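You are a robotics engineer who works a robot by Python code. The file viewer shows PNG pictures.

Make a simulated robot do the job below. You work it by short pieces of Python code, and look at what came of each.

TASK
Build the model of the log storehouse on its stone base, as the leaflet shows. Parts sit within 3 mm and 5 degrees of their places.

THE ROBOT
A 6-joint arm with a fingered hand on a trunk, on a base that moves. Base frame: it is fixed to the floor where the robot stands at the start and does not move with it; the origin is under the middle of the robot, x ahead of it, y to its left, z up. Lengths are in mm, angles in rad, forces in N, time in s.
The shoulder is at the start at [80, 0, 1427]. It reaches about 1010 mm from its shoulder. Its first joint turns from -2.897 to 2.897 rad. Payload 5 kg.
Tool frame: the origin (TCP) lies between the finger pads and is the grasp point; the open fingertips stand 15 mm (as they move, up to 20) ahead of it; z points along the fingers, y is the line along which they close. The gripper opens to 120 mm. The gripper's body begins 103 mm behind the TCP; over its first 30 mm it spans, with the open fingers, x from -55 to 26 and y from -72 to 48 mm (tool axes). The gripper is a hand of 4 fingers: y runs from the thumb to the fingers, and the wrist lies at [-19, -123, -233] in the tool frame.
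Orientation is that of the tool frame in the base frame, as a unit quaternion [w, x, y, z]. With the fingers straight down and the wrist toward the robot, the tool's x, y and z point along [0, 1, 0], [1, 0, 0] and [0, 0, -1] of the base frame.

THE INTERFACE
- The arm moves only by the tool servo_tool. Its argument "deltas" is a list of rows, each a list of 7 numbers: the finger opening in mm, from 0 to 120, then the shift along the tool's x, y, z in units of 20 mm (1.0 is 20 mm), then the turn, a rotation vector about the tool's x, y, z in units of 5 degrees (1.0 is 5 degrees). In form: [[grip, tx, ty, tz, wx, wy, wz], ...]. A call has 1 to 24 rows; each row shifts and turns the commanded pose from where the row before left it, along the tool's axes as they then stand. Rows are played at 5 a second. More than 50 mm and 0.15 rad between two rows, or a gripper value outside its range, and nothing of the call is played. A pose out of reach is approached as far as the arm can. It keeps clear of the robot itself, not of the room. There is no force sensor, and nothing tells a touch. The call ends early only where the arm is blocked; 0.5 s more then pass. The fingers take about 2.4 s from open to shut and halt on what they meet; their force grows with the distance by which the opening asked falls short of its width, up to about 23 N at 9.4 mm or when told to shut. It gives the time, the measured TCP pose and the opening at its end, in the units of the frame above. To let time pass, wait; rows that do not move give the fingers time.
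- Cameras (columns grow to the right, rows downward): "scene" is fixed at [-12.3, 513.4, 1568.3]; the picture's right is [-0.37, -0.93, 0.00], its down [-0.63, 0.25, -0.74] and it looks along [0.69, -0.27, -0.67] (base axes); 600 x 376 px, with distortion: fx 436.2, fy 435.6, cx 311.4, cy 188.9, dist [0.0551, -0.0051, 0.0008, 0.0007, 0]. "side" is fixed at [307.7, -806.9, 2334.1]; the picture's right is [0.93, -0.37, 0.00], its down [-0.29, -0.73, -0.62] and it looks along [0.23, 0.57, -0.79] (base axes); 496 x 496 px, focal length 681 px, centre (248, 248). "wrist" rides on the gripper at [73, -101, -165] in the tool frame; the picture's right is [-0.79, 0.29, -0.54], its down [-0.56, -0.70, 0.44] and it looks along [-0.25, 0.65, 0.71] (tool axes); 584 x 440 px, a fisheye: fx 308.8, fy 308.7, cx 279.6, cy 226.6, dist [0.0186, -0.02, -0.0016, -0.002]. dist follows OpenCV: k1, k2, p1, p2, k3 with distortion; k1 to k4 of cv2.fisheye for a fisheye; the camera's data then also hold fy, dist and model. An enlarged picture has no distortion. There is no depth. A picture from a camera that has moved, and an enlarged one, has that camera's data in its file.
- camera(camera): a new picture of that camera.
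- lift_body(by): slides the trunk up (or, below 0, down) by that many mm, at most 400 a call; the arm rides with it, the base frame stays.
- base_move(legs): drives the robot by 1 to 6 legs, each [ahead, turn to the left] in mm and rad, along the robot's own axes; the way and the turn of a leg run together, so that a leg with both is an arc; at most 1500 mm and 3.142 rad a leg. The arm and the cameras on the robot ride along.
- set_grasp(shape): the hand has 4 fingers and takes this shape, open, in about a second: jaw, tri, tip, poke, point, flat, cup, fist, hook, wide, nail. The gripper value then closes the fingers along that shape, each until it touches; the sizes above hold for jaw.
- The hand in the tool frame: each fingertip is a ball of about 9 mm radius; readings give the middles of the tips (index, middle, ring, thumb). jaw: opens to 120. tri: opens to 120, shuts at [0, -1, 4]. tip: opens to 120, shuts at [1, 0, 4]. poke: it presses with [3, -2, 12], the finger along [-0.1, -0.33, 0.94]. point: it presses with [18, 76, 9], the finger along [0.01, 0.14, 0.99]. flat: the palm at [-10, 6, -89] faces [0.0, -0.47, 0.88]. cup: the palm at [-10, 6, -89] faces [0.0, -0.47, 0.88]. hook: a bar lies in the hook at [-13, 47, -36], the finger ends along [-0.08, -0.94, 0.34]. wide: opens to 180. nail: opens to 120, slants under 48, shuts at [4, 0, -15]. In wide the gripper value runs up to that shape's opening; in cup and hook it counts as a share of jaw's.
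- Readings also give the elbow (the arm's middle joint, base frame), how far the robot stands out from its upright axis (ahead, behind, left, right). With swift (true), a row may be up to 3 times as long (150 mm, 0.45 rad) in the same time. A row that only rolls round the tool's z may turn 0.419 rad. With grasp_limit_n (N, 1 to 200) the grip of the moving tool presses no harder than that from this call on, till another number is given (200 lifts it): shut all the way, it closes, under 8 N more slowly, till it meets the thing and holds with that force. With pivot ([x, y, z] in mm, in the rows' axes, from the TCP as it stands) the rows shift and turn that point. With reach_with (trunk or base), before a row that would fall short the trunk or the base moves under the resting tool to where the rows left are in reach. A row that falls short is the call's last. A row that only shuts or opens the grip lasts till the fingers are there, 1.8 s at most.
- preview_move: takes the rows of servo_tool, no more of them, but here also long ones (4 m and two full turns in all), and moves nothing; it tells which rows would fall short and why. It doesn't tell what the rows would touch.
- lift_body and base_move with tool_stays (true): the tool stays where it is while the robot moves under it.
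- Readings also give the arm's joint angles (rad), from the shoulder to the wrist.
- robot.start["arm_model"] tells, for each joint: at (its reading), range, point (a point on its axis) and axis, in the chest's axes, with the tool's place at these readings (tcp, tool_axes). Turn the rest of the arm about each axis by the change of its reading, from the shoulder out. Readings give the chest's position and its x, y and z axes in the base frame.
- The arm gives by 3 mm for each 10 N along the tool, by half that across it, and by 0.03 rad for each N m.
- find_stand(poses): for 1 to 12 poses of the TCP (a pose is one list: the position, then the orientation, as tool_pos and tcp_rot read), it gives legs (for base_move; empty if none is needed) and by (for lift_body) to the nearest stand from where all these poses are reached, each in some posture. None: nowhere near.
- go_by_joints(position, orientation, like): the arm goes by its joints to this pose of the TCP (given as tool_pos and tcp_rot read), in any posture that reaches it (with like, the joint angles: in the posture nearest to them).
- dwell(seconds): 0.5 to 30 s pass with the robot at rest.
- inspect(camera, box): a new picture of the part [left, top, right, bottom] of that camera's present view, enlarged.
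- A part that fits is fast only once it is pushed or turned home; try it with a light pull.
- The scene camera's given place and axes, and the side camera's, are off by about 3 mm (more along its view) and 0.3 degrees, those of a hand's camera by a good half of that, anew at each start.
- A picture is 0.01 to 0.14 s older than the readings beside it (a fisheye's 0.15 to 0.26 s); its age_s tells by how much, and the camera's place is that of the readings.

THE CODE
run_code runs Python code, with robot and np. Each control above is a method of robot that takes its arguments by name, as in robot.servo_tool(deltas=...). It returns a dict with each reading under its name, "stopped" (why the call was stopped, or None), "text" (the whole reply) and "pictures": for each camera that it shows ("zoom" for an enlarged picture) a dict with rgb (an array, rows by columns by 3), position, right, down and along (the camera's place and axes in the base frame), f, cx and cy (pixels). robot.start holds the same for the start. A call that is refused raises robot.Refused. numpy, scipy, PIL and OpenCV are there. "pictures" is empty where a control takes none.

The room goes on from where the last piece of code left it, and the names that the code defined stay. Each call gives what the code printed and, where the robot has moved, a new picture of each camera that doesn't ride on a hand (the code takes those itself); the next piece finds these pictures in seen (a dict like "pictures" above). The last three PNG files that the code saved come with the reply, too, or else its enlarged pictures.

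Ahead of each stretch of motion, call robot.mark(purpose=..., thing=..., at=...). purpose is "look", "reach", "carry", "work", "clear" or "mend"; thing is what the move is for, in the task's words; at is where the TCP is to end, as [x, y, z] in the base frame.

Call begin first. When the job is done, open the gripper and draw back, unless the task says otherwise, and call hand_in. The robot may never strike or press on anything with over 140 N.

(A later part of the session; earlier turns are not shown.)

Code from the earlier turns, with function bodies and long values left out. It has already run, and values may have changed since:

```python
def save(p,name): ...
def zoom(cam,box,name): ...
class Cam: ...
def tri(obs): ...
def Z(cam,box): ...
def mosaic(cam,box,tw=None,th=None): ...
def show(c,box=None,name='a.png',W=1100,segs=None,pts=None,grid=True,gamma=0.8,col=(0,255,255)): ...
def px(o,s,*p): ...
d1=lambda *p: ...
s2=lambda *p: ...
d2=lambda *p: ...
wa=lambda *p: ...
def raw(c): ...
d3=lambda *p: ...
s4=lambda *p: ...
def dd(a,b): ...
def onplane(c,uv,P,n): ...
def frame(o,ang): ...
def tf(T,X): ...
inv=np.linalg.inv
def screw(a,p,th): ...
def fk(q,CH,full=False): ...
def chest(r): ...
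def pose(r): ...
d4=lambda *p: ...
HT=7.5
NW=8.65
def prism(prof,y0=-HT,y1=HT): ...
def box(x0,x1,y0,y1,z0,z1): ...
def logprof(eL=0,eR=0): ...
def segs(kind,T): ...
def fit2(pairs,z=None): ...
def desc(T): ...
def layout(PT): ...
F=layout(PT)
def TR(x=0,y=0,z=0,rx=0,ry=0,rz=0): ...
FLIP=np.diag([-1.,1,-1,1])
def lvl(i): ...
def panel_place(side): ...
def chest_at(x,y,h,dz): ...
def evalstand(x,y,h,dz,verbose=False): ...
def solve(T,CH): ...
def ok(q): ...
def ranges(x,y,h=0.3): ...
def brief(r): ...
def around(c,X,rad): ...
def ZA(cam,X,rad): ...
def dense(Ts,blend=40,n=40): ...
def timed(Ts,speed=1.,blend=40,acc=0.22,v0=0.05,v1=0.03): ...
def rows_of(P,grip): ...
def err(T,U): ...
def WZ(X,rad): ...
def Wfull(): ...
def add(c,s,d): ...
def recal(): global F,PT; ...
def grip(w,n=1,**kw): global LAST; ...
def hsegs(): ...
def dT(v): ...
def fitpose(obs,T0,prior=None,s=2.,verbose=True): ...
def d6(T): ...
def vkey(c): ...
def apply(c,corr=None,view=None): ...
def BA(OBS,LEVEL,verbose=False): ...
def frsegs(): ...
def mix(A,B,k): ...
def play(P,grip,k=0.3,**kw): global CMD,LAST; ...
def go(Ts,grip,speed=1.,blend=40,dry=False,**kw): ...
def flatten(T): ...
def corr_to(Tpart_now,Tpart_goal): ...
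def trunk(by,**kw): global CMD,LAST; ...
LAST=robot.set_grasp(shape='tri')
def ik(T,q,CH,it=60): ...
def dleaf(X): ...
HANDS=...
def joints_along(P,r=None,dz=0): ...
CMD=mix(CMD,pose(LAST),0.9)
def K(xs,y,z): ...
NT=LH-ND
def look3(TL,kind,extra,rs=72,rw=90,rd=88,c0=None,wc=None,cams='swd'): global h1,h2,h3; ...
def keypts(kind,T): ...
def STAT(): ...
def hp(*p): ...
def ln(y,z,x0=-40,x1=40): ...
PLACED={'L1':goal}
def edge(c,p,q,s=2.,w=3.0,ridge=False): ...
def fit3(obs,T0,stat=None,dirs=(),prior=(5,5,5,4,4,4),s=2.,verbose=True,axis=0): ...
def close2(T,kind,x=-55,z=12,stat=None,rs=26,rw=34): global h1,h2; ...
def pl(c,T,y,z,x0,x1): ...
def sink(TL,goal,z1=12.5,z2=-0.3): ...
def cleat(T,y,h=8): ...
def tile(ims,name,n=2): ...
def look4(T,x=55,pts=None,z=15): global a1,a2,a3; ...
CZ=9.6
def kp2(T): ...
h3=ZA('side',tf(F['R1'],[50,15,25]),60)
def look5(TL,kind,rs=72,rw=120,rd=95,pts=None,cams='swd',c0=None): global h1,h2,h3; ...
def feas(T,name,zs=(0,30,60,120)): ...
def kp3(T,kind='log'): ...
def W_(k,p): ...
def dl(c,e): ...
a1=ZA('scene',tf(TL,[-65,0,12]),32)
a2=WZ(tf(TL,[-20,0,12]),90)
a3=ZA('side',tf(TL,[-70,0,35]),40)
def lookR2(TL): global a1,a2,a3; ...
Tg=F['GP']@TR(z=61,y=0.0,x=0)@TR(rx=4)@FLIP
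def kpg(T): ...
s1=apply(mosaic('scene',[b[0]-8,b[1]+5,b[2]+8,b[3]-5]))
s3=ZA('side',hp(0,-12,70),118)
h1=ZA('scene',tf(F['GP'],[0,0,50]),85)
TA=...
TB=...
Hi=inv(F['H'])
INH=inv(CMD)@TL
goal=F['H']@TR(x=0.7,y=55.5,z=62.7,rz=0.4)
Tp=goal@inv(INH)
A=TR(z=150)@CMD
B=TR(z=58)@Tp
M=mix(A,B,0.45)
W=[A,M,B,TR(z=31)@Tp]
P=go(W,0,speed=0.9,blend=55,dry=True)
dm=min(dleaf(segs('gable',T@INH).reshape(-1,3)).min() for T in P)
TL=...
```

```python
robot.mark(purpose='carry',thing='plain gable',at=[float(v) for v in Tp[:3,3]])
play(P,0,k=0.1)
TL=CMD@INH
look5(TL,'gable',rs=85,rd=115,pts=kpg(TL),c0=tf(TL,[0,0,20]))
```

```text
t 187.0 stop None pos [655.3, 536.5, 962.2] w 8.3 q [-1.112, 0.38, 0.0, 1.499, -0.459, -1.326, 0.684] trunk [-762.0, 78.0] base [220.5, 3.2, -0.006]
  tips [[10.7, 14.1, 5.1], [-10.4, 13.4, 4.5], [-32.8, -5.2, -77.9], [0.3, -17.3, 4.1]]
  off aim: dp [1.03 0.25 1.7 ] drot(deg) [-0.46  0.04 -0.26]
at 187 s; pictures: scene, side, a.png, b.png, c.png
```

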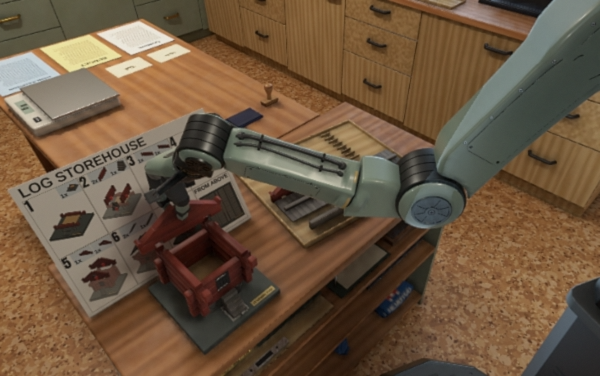

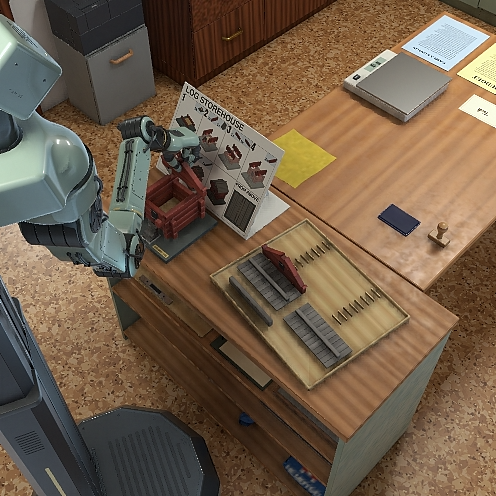

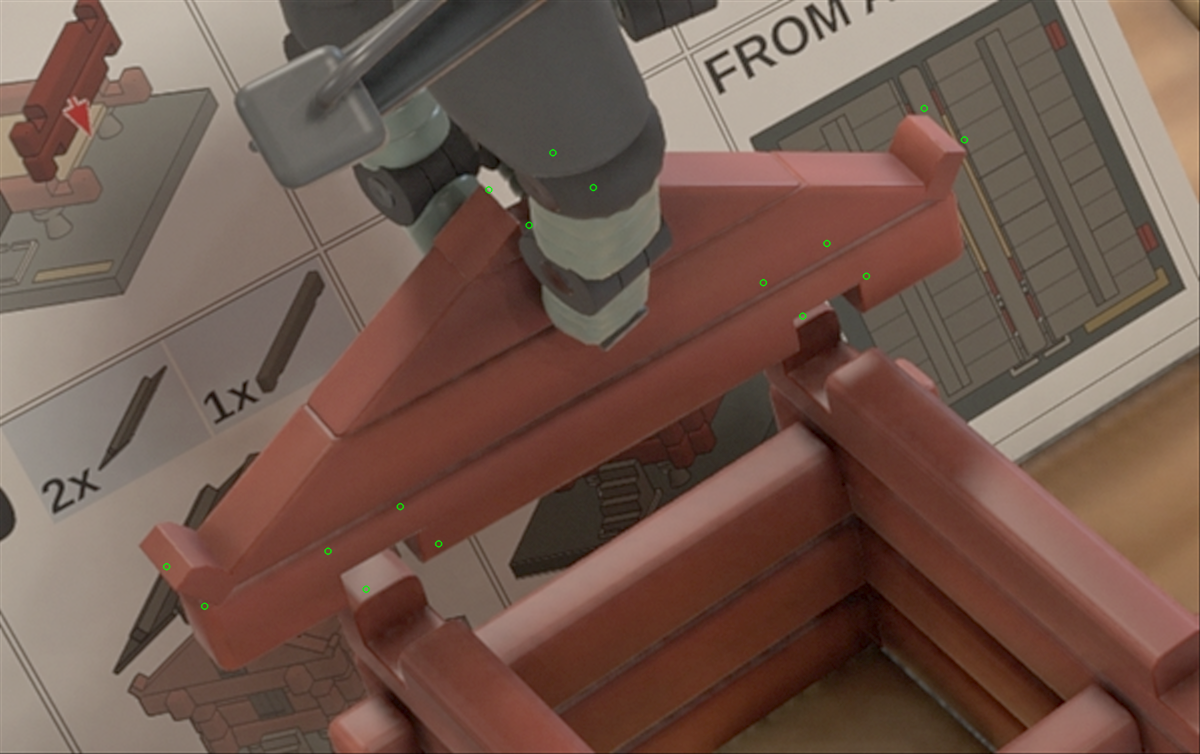

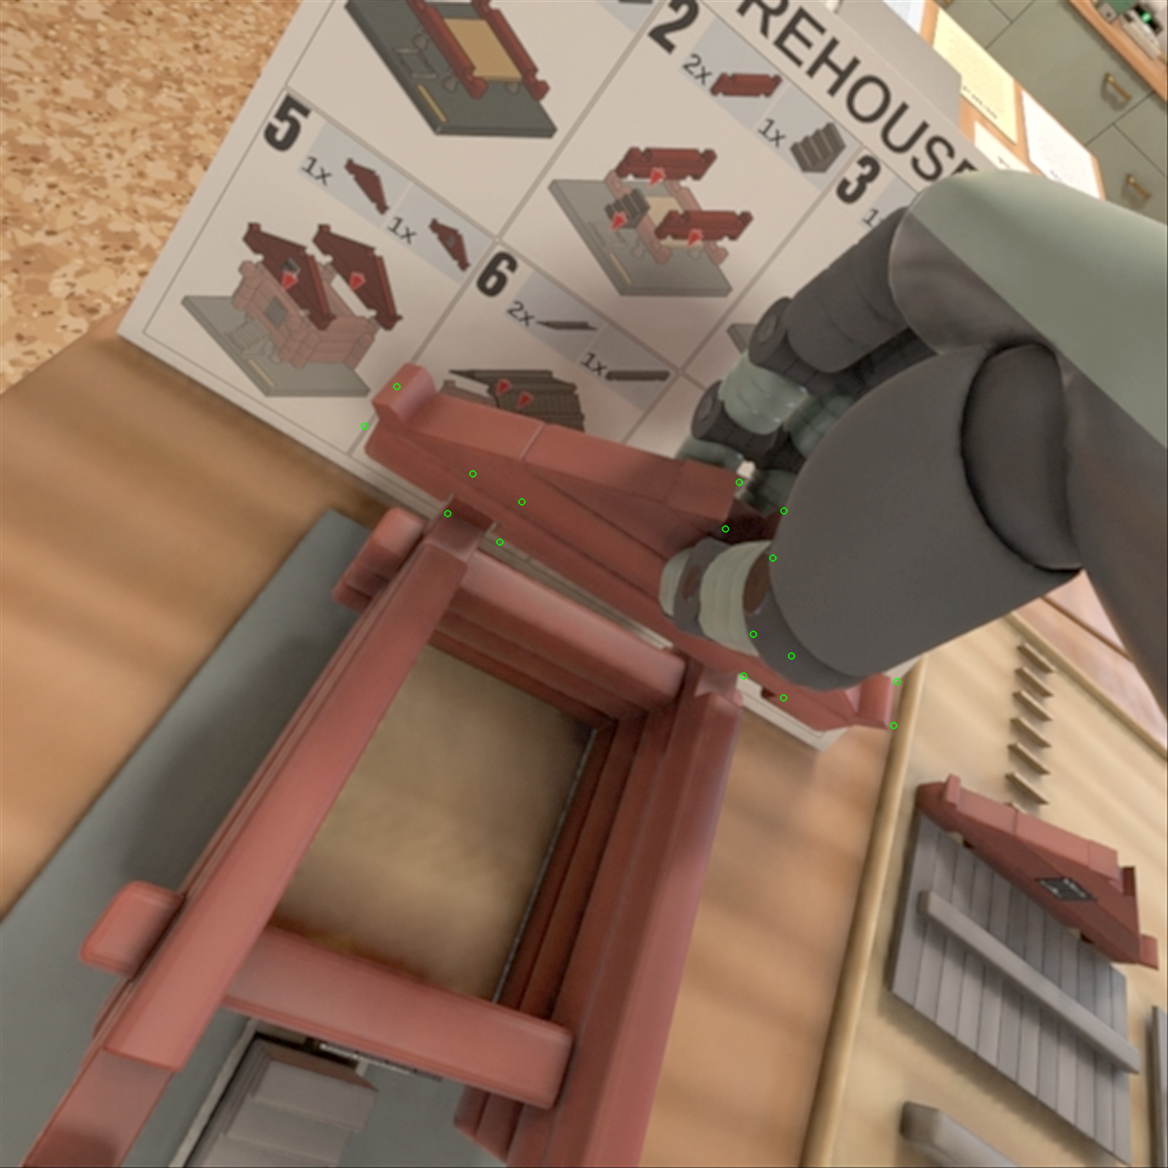

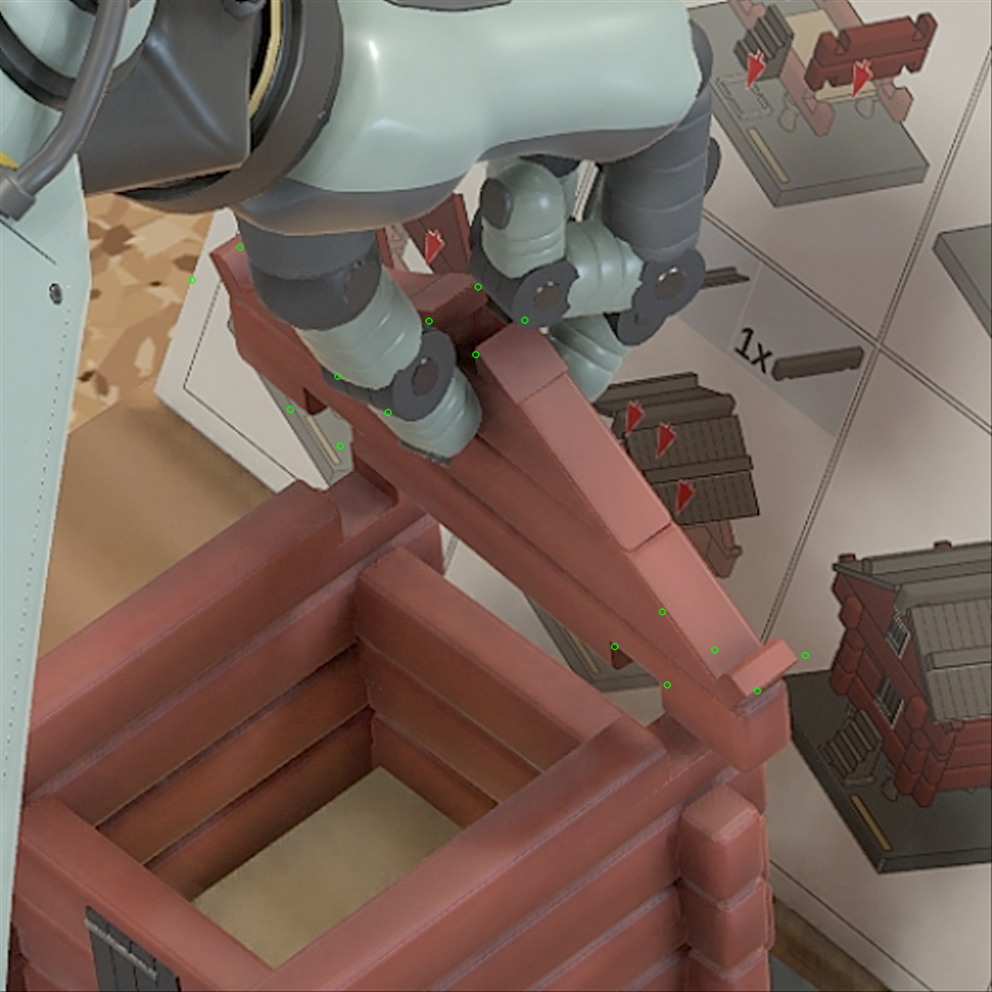

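```python
def lookG(TL,x=68,z=12,rs=32,rd=46,extra=None):
    global a1,a2,a3
    pts=np.r_[kpg(TL),kp3(PLACED['L2'],'longL')[:8],kp3(PLACED['R2'],'longR')[:8]]
    a1=ZA('scene',tf(TL,[-x,0,z]),rs); a2=ZA('scene',tf(TL,[x,0,z]),rs); a3=ZA('side',tf(TL,[x,0,z]),rd)
    show(a1,None,'a.png',1200,grid=False,pts=pts,gamma=0.55); show(a2,None,'b.png',1200,grid=False,pts=pts,gamma=0.55); show(a3,None,'c.png',992,grid=False,pts=pts,gamma=0.55)
TL0=fit3([(h1,[([-55-NW,-HT,CZ],(341,573)),([-55+NW,-HT,CZ],(419,531)),([55-NW,-HT,CZ],(795,322)),([55+NW,-HT,CZ],(860,283)),([-94.7,HT,30.6],(140,546)),([94.7,-HT,30.6],(964,153))]),
 (h3,[([-55-NW,-HT,CZ],(303,386)),([55-NW,-HT,CZ],(612,640)),([55+NW,-HT,CZ],(662,681)),([94.7,HT,30.6],(797,657)),([7.7,HT,76.3],(530,318))])],TL)
print(d6(inv(goal)@TL0))
lookG(TL0,z=8)
```

```text
res [0.21 0.66 0.66 0.24 0.84 0.36 0.36 0.36 0.39 0.78 0.66] 
 sd [0.14 0.23 0.23 0.39 0.19 0.16] view [0. 0. 0. 0. 0. 0.]
xyz [-1.68  3.32 31.52] rxyz [ 1.01  1.04 -2.62]
at 187 s; pictures: a.png, b.png, c.png
```

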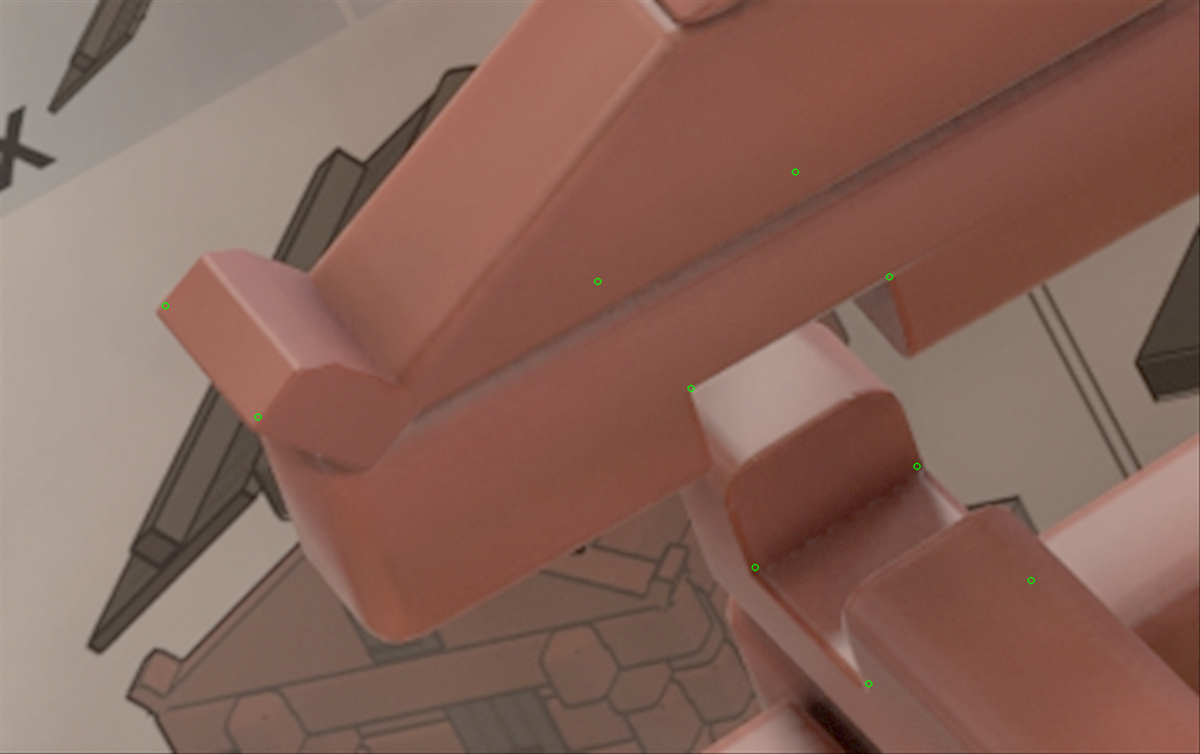

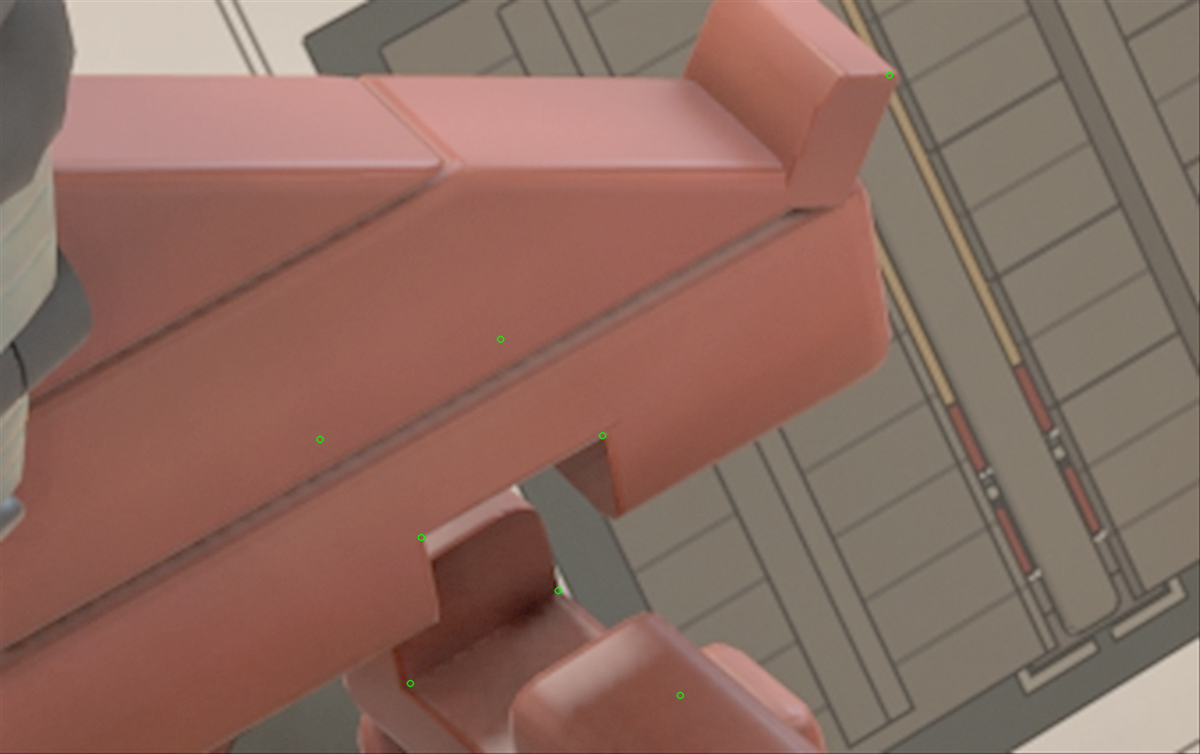

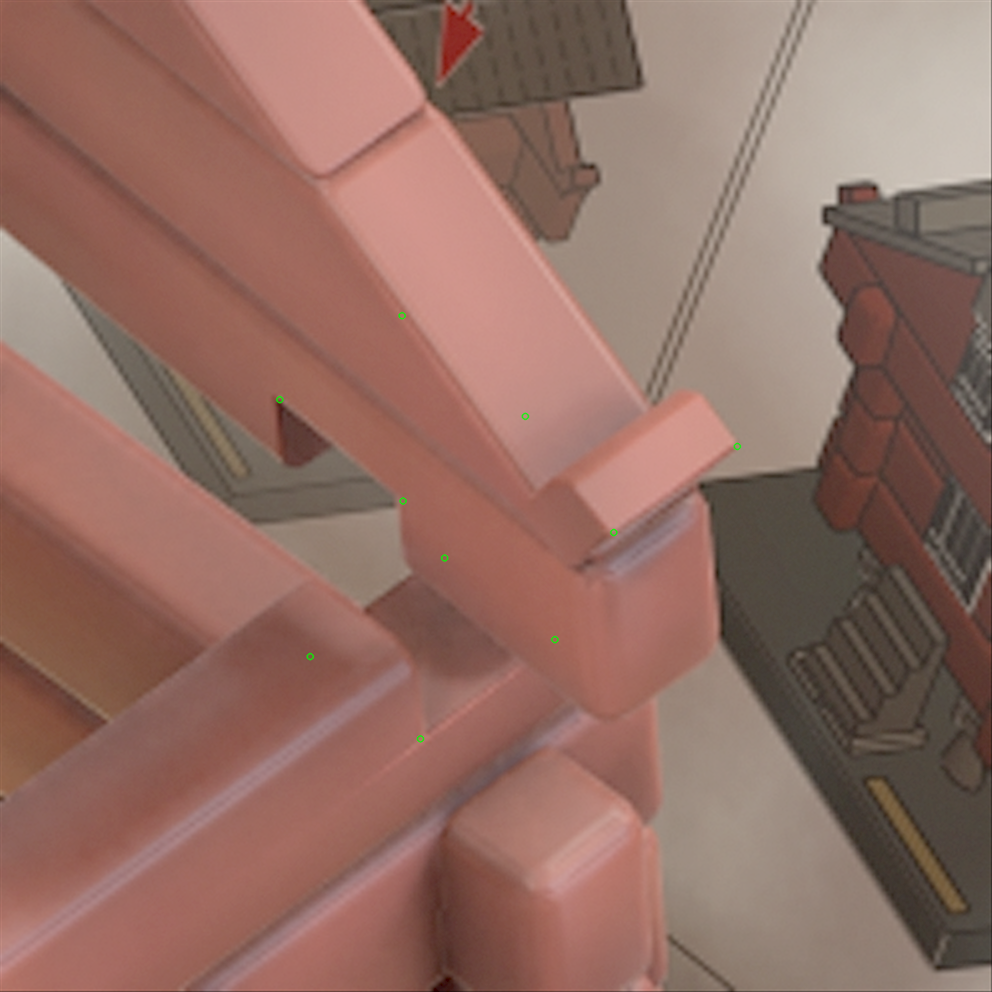

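```python
HK=95.3; HZ=30.5
def kpg(T): return tf(T,[[s*x,y,z] for s in(-1,1) for x,z in((7.7,76.3),(HK,HZ),(55-NW,CZ),(55+NW,CZ)) for y in(-HT,HT)])
obs=[(a1,[([-55-NW,-HT,CZ],(691,390)),([-55+NW,-HT,CZ],(890,277)),([-HK,HT,HZ],(156,312)),([-HK,-HT,HZ],(257,428))]),
 (a2,[([55-NW,-HT,CZ],(423,540)),([55+NW,-HT,CZ],(605,437)),([HK,-HT,HZ],(896,76))]),
 (a3,[([55-NW,-HT,CZ],(277,400)),([55+NW,-HT,CZ],(400,502)),([HK,HT,HZ],(738,447)),([HK,-HT,HZ],(614,538))]),
 (h3,[([-55-NW,-HT,CZ],(303,386)),([7.7,HT,76.3],(530,318)),([7.7,-HT,76.3],(479,350)),([-HK,-HT,HZ],(210,256))]),(h1,[([-7.7,HT,76.3],(482,183)),([-7.7,-HT,76.3],(521,221))])]
TL1=fit3(obs,TL0)
print(d6(inv(goal)@TL1), 'left',tf(inv(goal)@TL1,[-55,0,-2.7]),'right',tf(inv(goal)@TL1,[55,0,-2.7]))
```

```text
res [0.03 0.09 0.21 0.6  0.06 0.06 0.18 0.21 0.15 0.54 0.15 0.6  0.51 0.27 0.48 0.06 0.33] 
 sd [0.11 0.18 0.16 0.22 0.11 0.11] view [0. 0. 0. 0. 0. 0.]
xyz [-1.6   3.27 31.26] rxyz [ 0.96  0.94 -2.76] left [-56.57   5.96  29.46] right [53.29  0.66 27.66]
at 187 s; pictures: none, as the robot has not moved
```

```python
TL=TL1
P=[CMD,mix(CMD,corr_to(TL,TR(z=29)@goal),0.6)]+[corr_to(TL,TR(z=z)@goal) for z in (28,25,21.5,18,15.5,14.5)]
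play(P,0,k=0.0)
TL=TR(z=14.5)@goal
lookG(TL)
```

```text
t 188.6 stop None pos [654.3, 535.3, 944.9] w 8.8 q [-1.105, 0.367, 0.0, 1.475, -0.435, -1.285, 0.644] trunk [-762.0, 78.0] base [220.5, 3.2, -0.006]
  tips [[10.7, 14.1, 5.1], [-10.4, 13.4, 4.5], [-32.8, -5.2, -77.9], [0.3, -17.3, 4.1]]
  off aim: dp [1.63 0.58 0.94] drot(deg) [ 0.19 -0.29 -0.29]
at 189 s; pictures: scene, side, a.png, b.png, c.png
```

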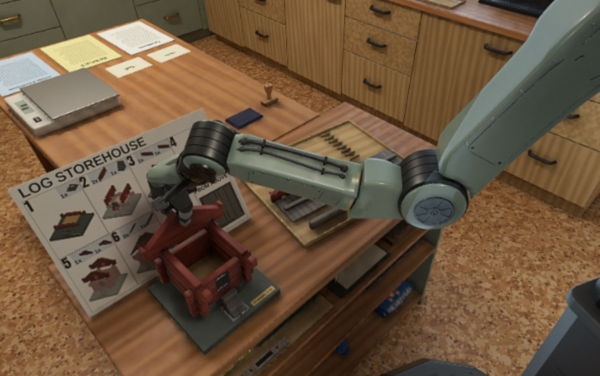

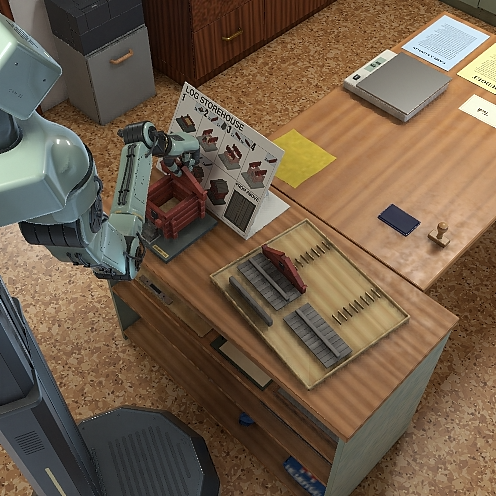

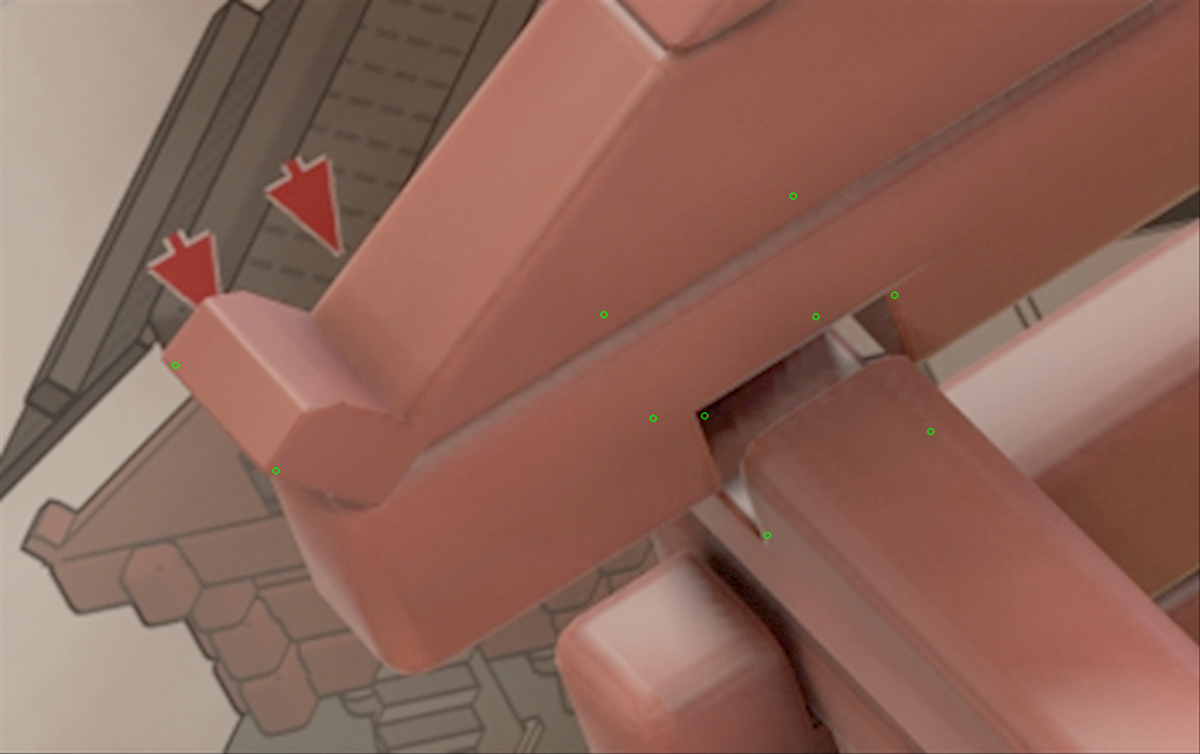

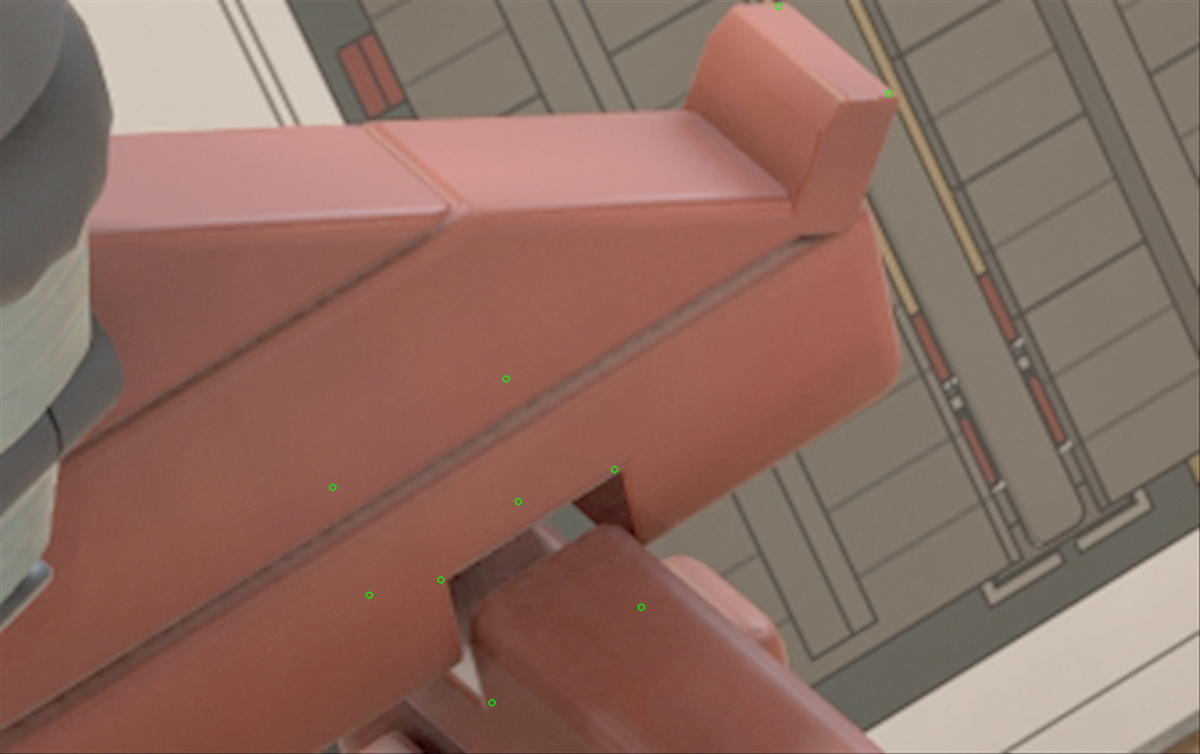

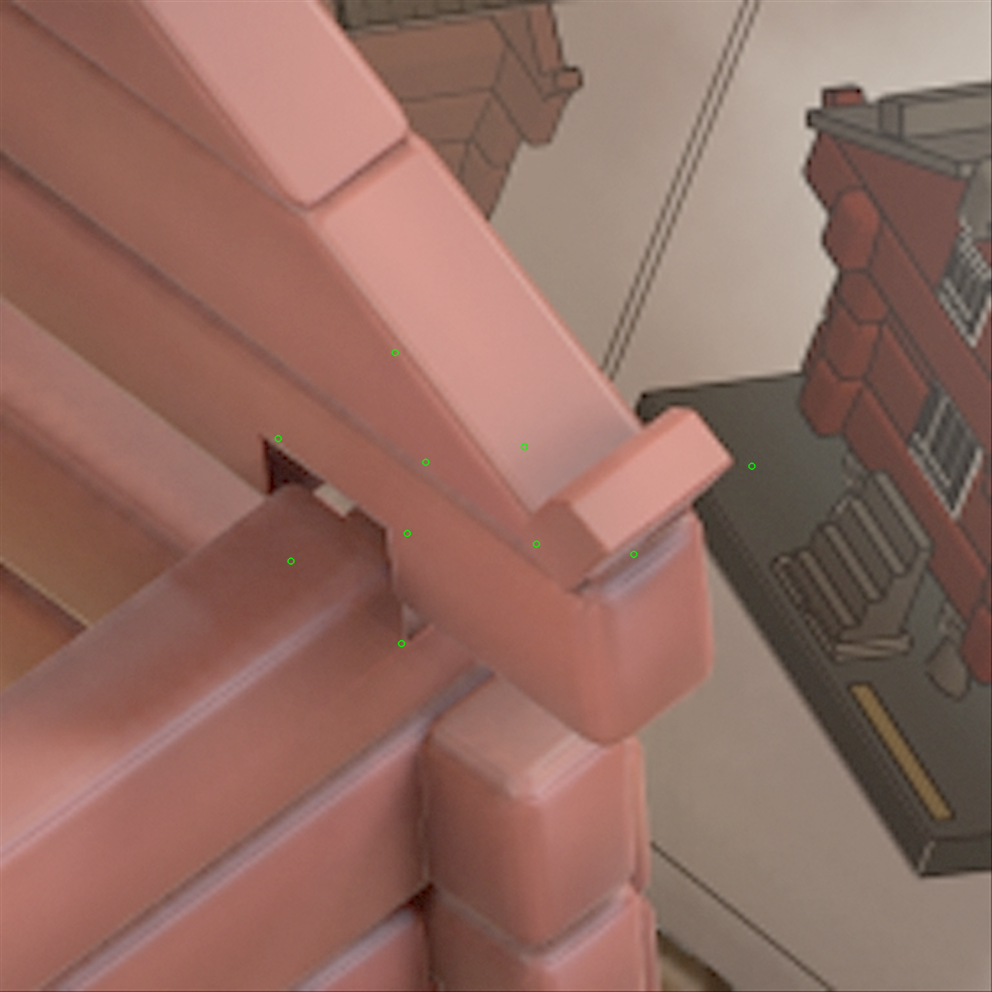

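```python
obs=[(a1,[([-55-NW,-HT,CZ],(695,411)),([-55+NW,-HT,CZ],(888,289)),([-HK,HT,HZ],(162,355)),([-HK,-HT,HZ],(266,465))]),
 (a2,[([55-NW,-HT,CZ],(448,581)),([55+NW,-HT,CZ],(621,471)),([HK,-HT,HZ],(896,99))]),
 (a3,[([55-NW,-HT,CZ],(264,437)),([55+NW,-HT,CZ],(389,531)),([HK,HT,HZ],(732,460)),([HK,-HT,HZ],(610,552))])]
TL1=fit3(obs,TL,prior=(5,5,5,1,2,2))
print(d6(inv(goal)@TL1), 'left',tf(inv(goal)@TL1,[-55,0,-2.7]),'right',tf(inv(goal)@TL1,[55,0,-2.7]))
```

```text
res [0.09 0.15 0.3  0.24 0.33 0.09 0.27 0.21 0.06 0.54 0.09] 
 sd [0.21 0.33 0.34 0.58 0.26 0.25] view [0. 0. 0. 0. 0. 0.]
xyz [-0.21 -0.67 15.52] rxyz [ 0.13 -0.31 -0.91] left [-55.19   0.21  12.52] right [54.8  -1.53 13.13]
at 189 s; pictures: none, as the robot has not moved
```

```python
TL=TL1
P=[CMD]+[corr_to(TL,TR(z=z)@goal) for z in (14,12,9.5,6.5,3.5,1,-0.3,-0.6)]
play(P,0,k=0.0)
TL=goal
lookG(TL)
```

```text
t 190.5 stop None pos [653.9, 534.5, 928.7] w 9.2 q [-1.096, 0.36, 0.0, 1.44, -0.419, -1.236, 0.639] trunk [-762.0, 78.0] base [220.5, 3.2, -0.006]
  tips [[10.7, 14.1, 5.1], [-10.4, 13.4, 4.5], [-32.8, -5.2, -77.9], [0.3, -17.3, 4.1]]
  off aim: dp [ 0.27 -0.05  0.87] drot(deg) [ 0.07 -0.08 -0.11]
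at 190 s; pictures: scene, side, a.png, b.png, c.png
```

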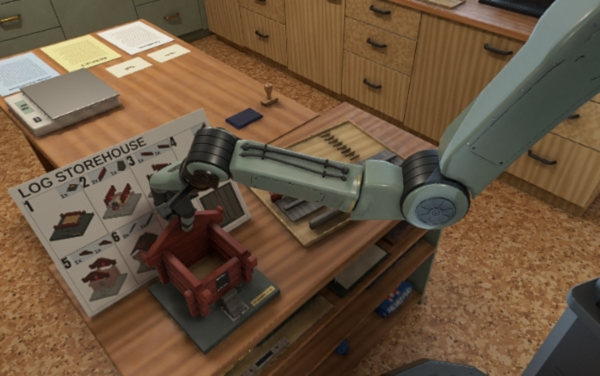

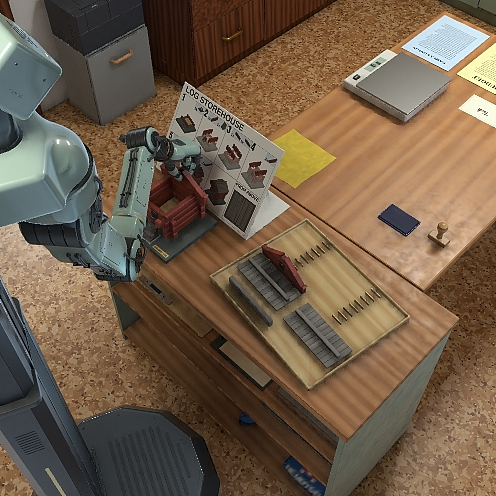

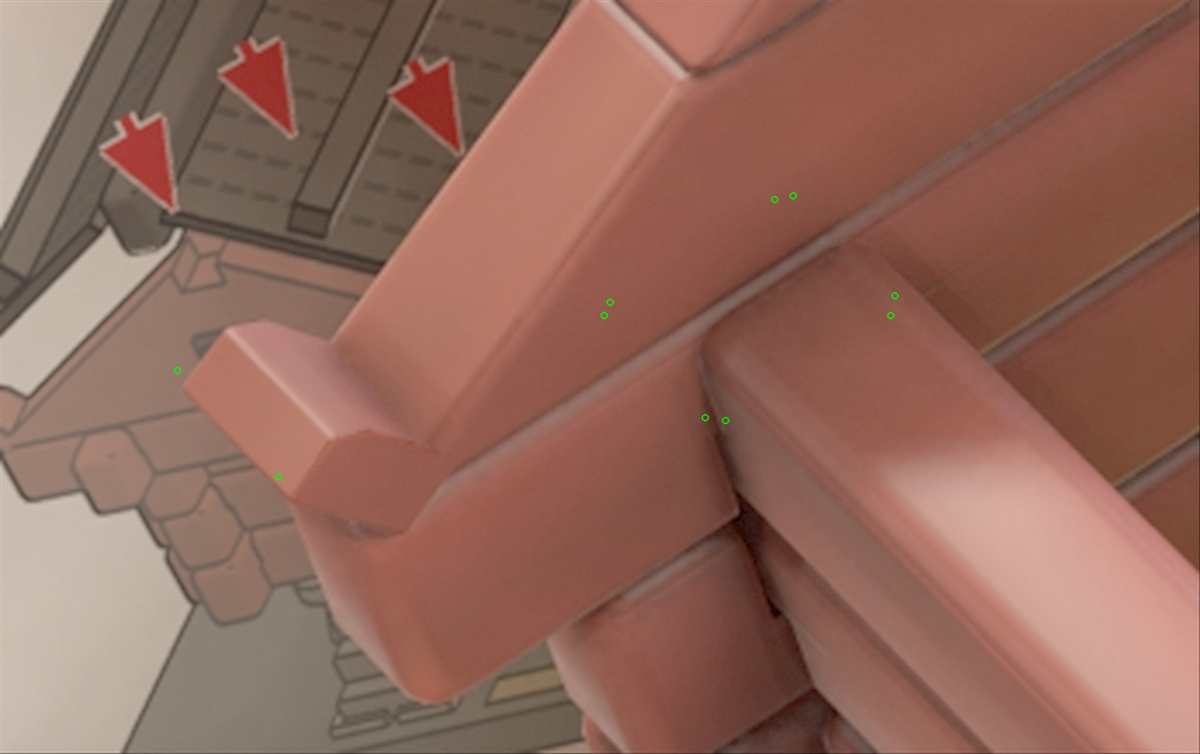

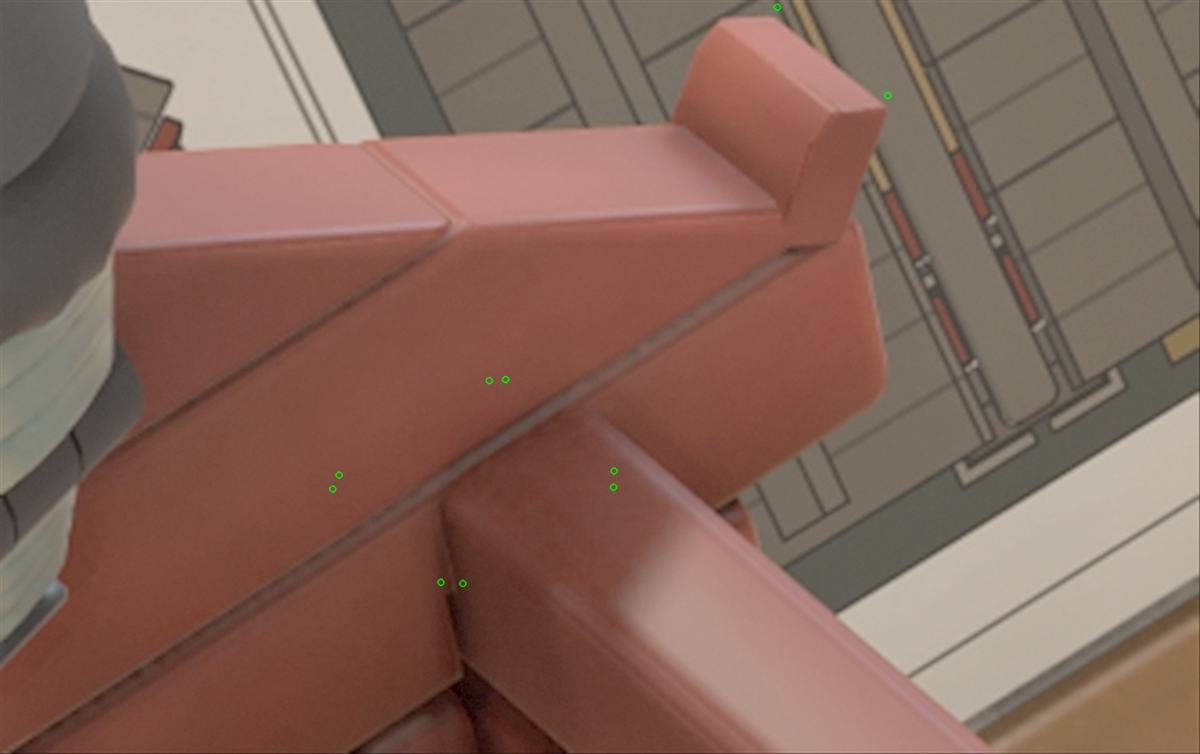

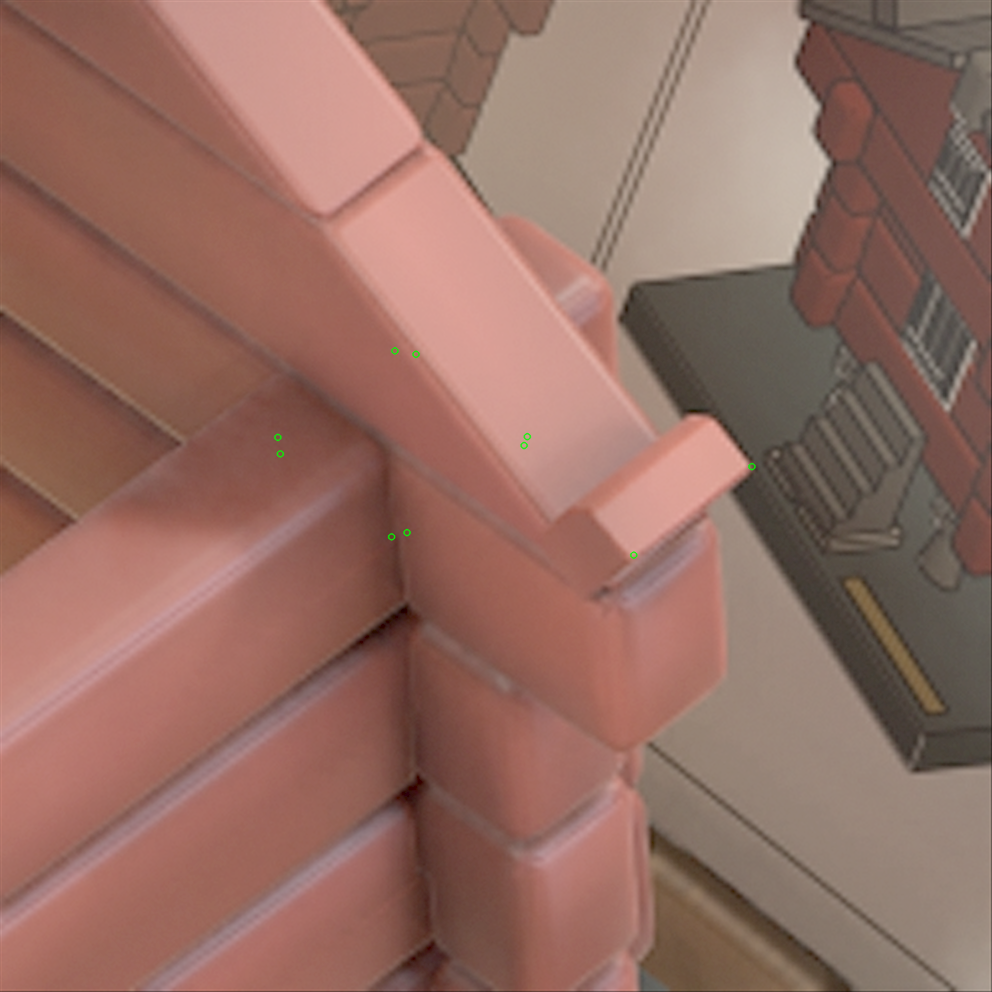

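```python
PLACED['GP']=TR(z=-0.9)@goal; HELD=None
robot.mark(purpose='clear',thing='plain gable',at=[float(v) for v in (TR(z=45)@CMD)[:3,3]])
grip(25)
Tg=F['GW']@TR(z=60,y=0.0,x=0)@TR(rx=2.5)@FLIP
robot.mark(purpose='reach',thing='window gable',at=[float(v) for v in Tg[:3,3]])
A=TR(z=48)@CMD; B=TR(z=95)@Tg
M=mix(A,B,0.4); M[2,3]=A[2,3]-5; M[:2,3]+=[-15,-10]
W=[A,M,B,TR(z=42)@Tg]
P=go(W,0,speed=1.0,blend=22,dry=True)
for T in P: print(T[:3,3].round(0),end=' ')
play(P,lambda i,n:25,k=0.1)
look5(F['GW'],'gable',rs=85,rd=115,rw=130,pts=kpg(F['GW']),c0=tf(F['GW'],[0,0,50]))
```

```text
t 192.2 stop None pos [653.1, 535.0, 927.8] w 23.3 q [-1.096, 0.36, 0.0, 1.438, -0.419, -1.234, 0.641] trunk [-762.0, 78.0] base [220.5, 3.2, -0.006]
  tips [[11.0, 21.4, 5.5], [-12.4, 20.6, 5.5], [-33.6, -9.6, -66.9], [-0.5, -23.8, 3.8]]
rows 16 unreached 0 elbow 1.42..1.78 pitch -1.37..-1.00 roll 0.14..0.63 leaflet 95
[654. 535. 928.] [654. 535. 935.] [654. 535. 952.] [658. 524. 974.] [672. 491. 974.] [689. 450. 973.] [706. 409. 971.] [729. 371. 962.] [753. 335. 951.] [778. 300. 939.] [799. 269. 929.] [817. 243. 921.] [831. 222. 910.] [835. 217. 890.] [835. 217. 874.] [835. 217. 864.] [835. 217. 860.] t 195.8 stop None pos [833.2, 217.8, 859.0] w 23.3 q [-0.391, 0.15, 0.0, 1.534, -0.098, -1.0, 0.159] trunk [-762.0, 78.0] base [220.5, 3.2, -0.006]
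  tips [[11.0, 21.4, 5.5], [-12.4, 20.6, 5.5], [-32.3, -8.0, -65.4], [-0.5, -23.8, 3.8]]
  off aim: dp [-1.42  0.99 -0.53] drot(deg) [ 0.19 -0.09 -0.07]
at 196 s; pictures: scene, side, a.png, b.png, c.png
```

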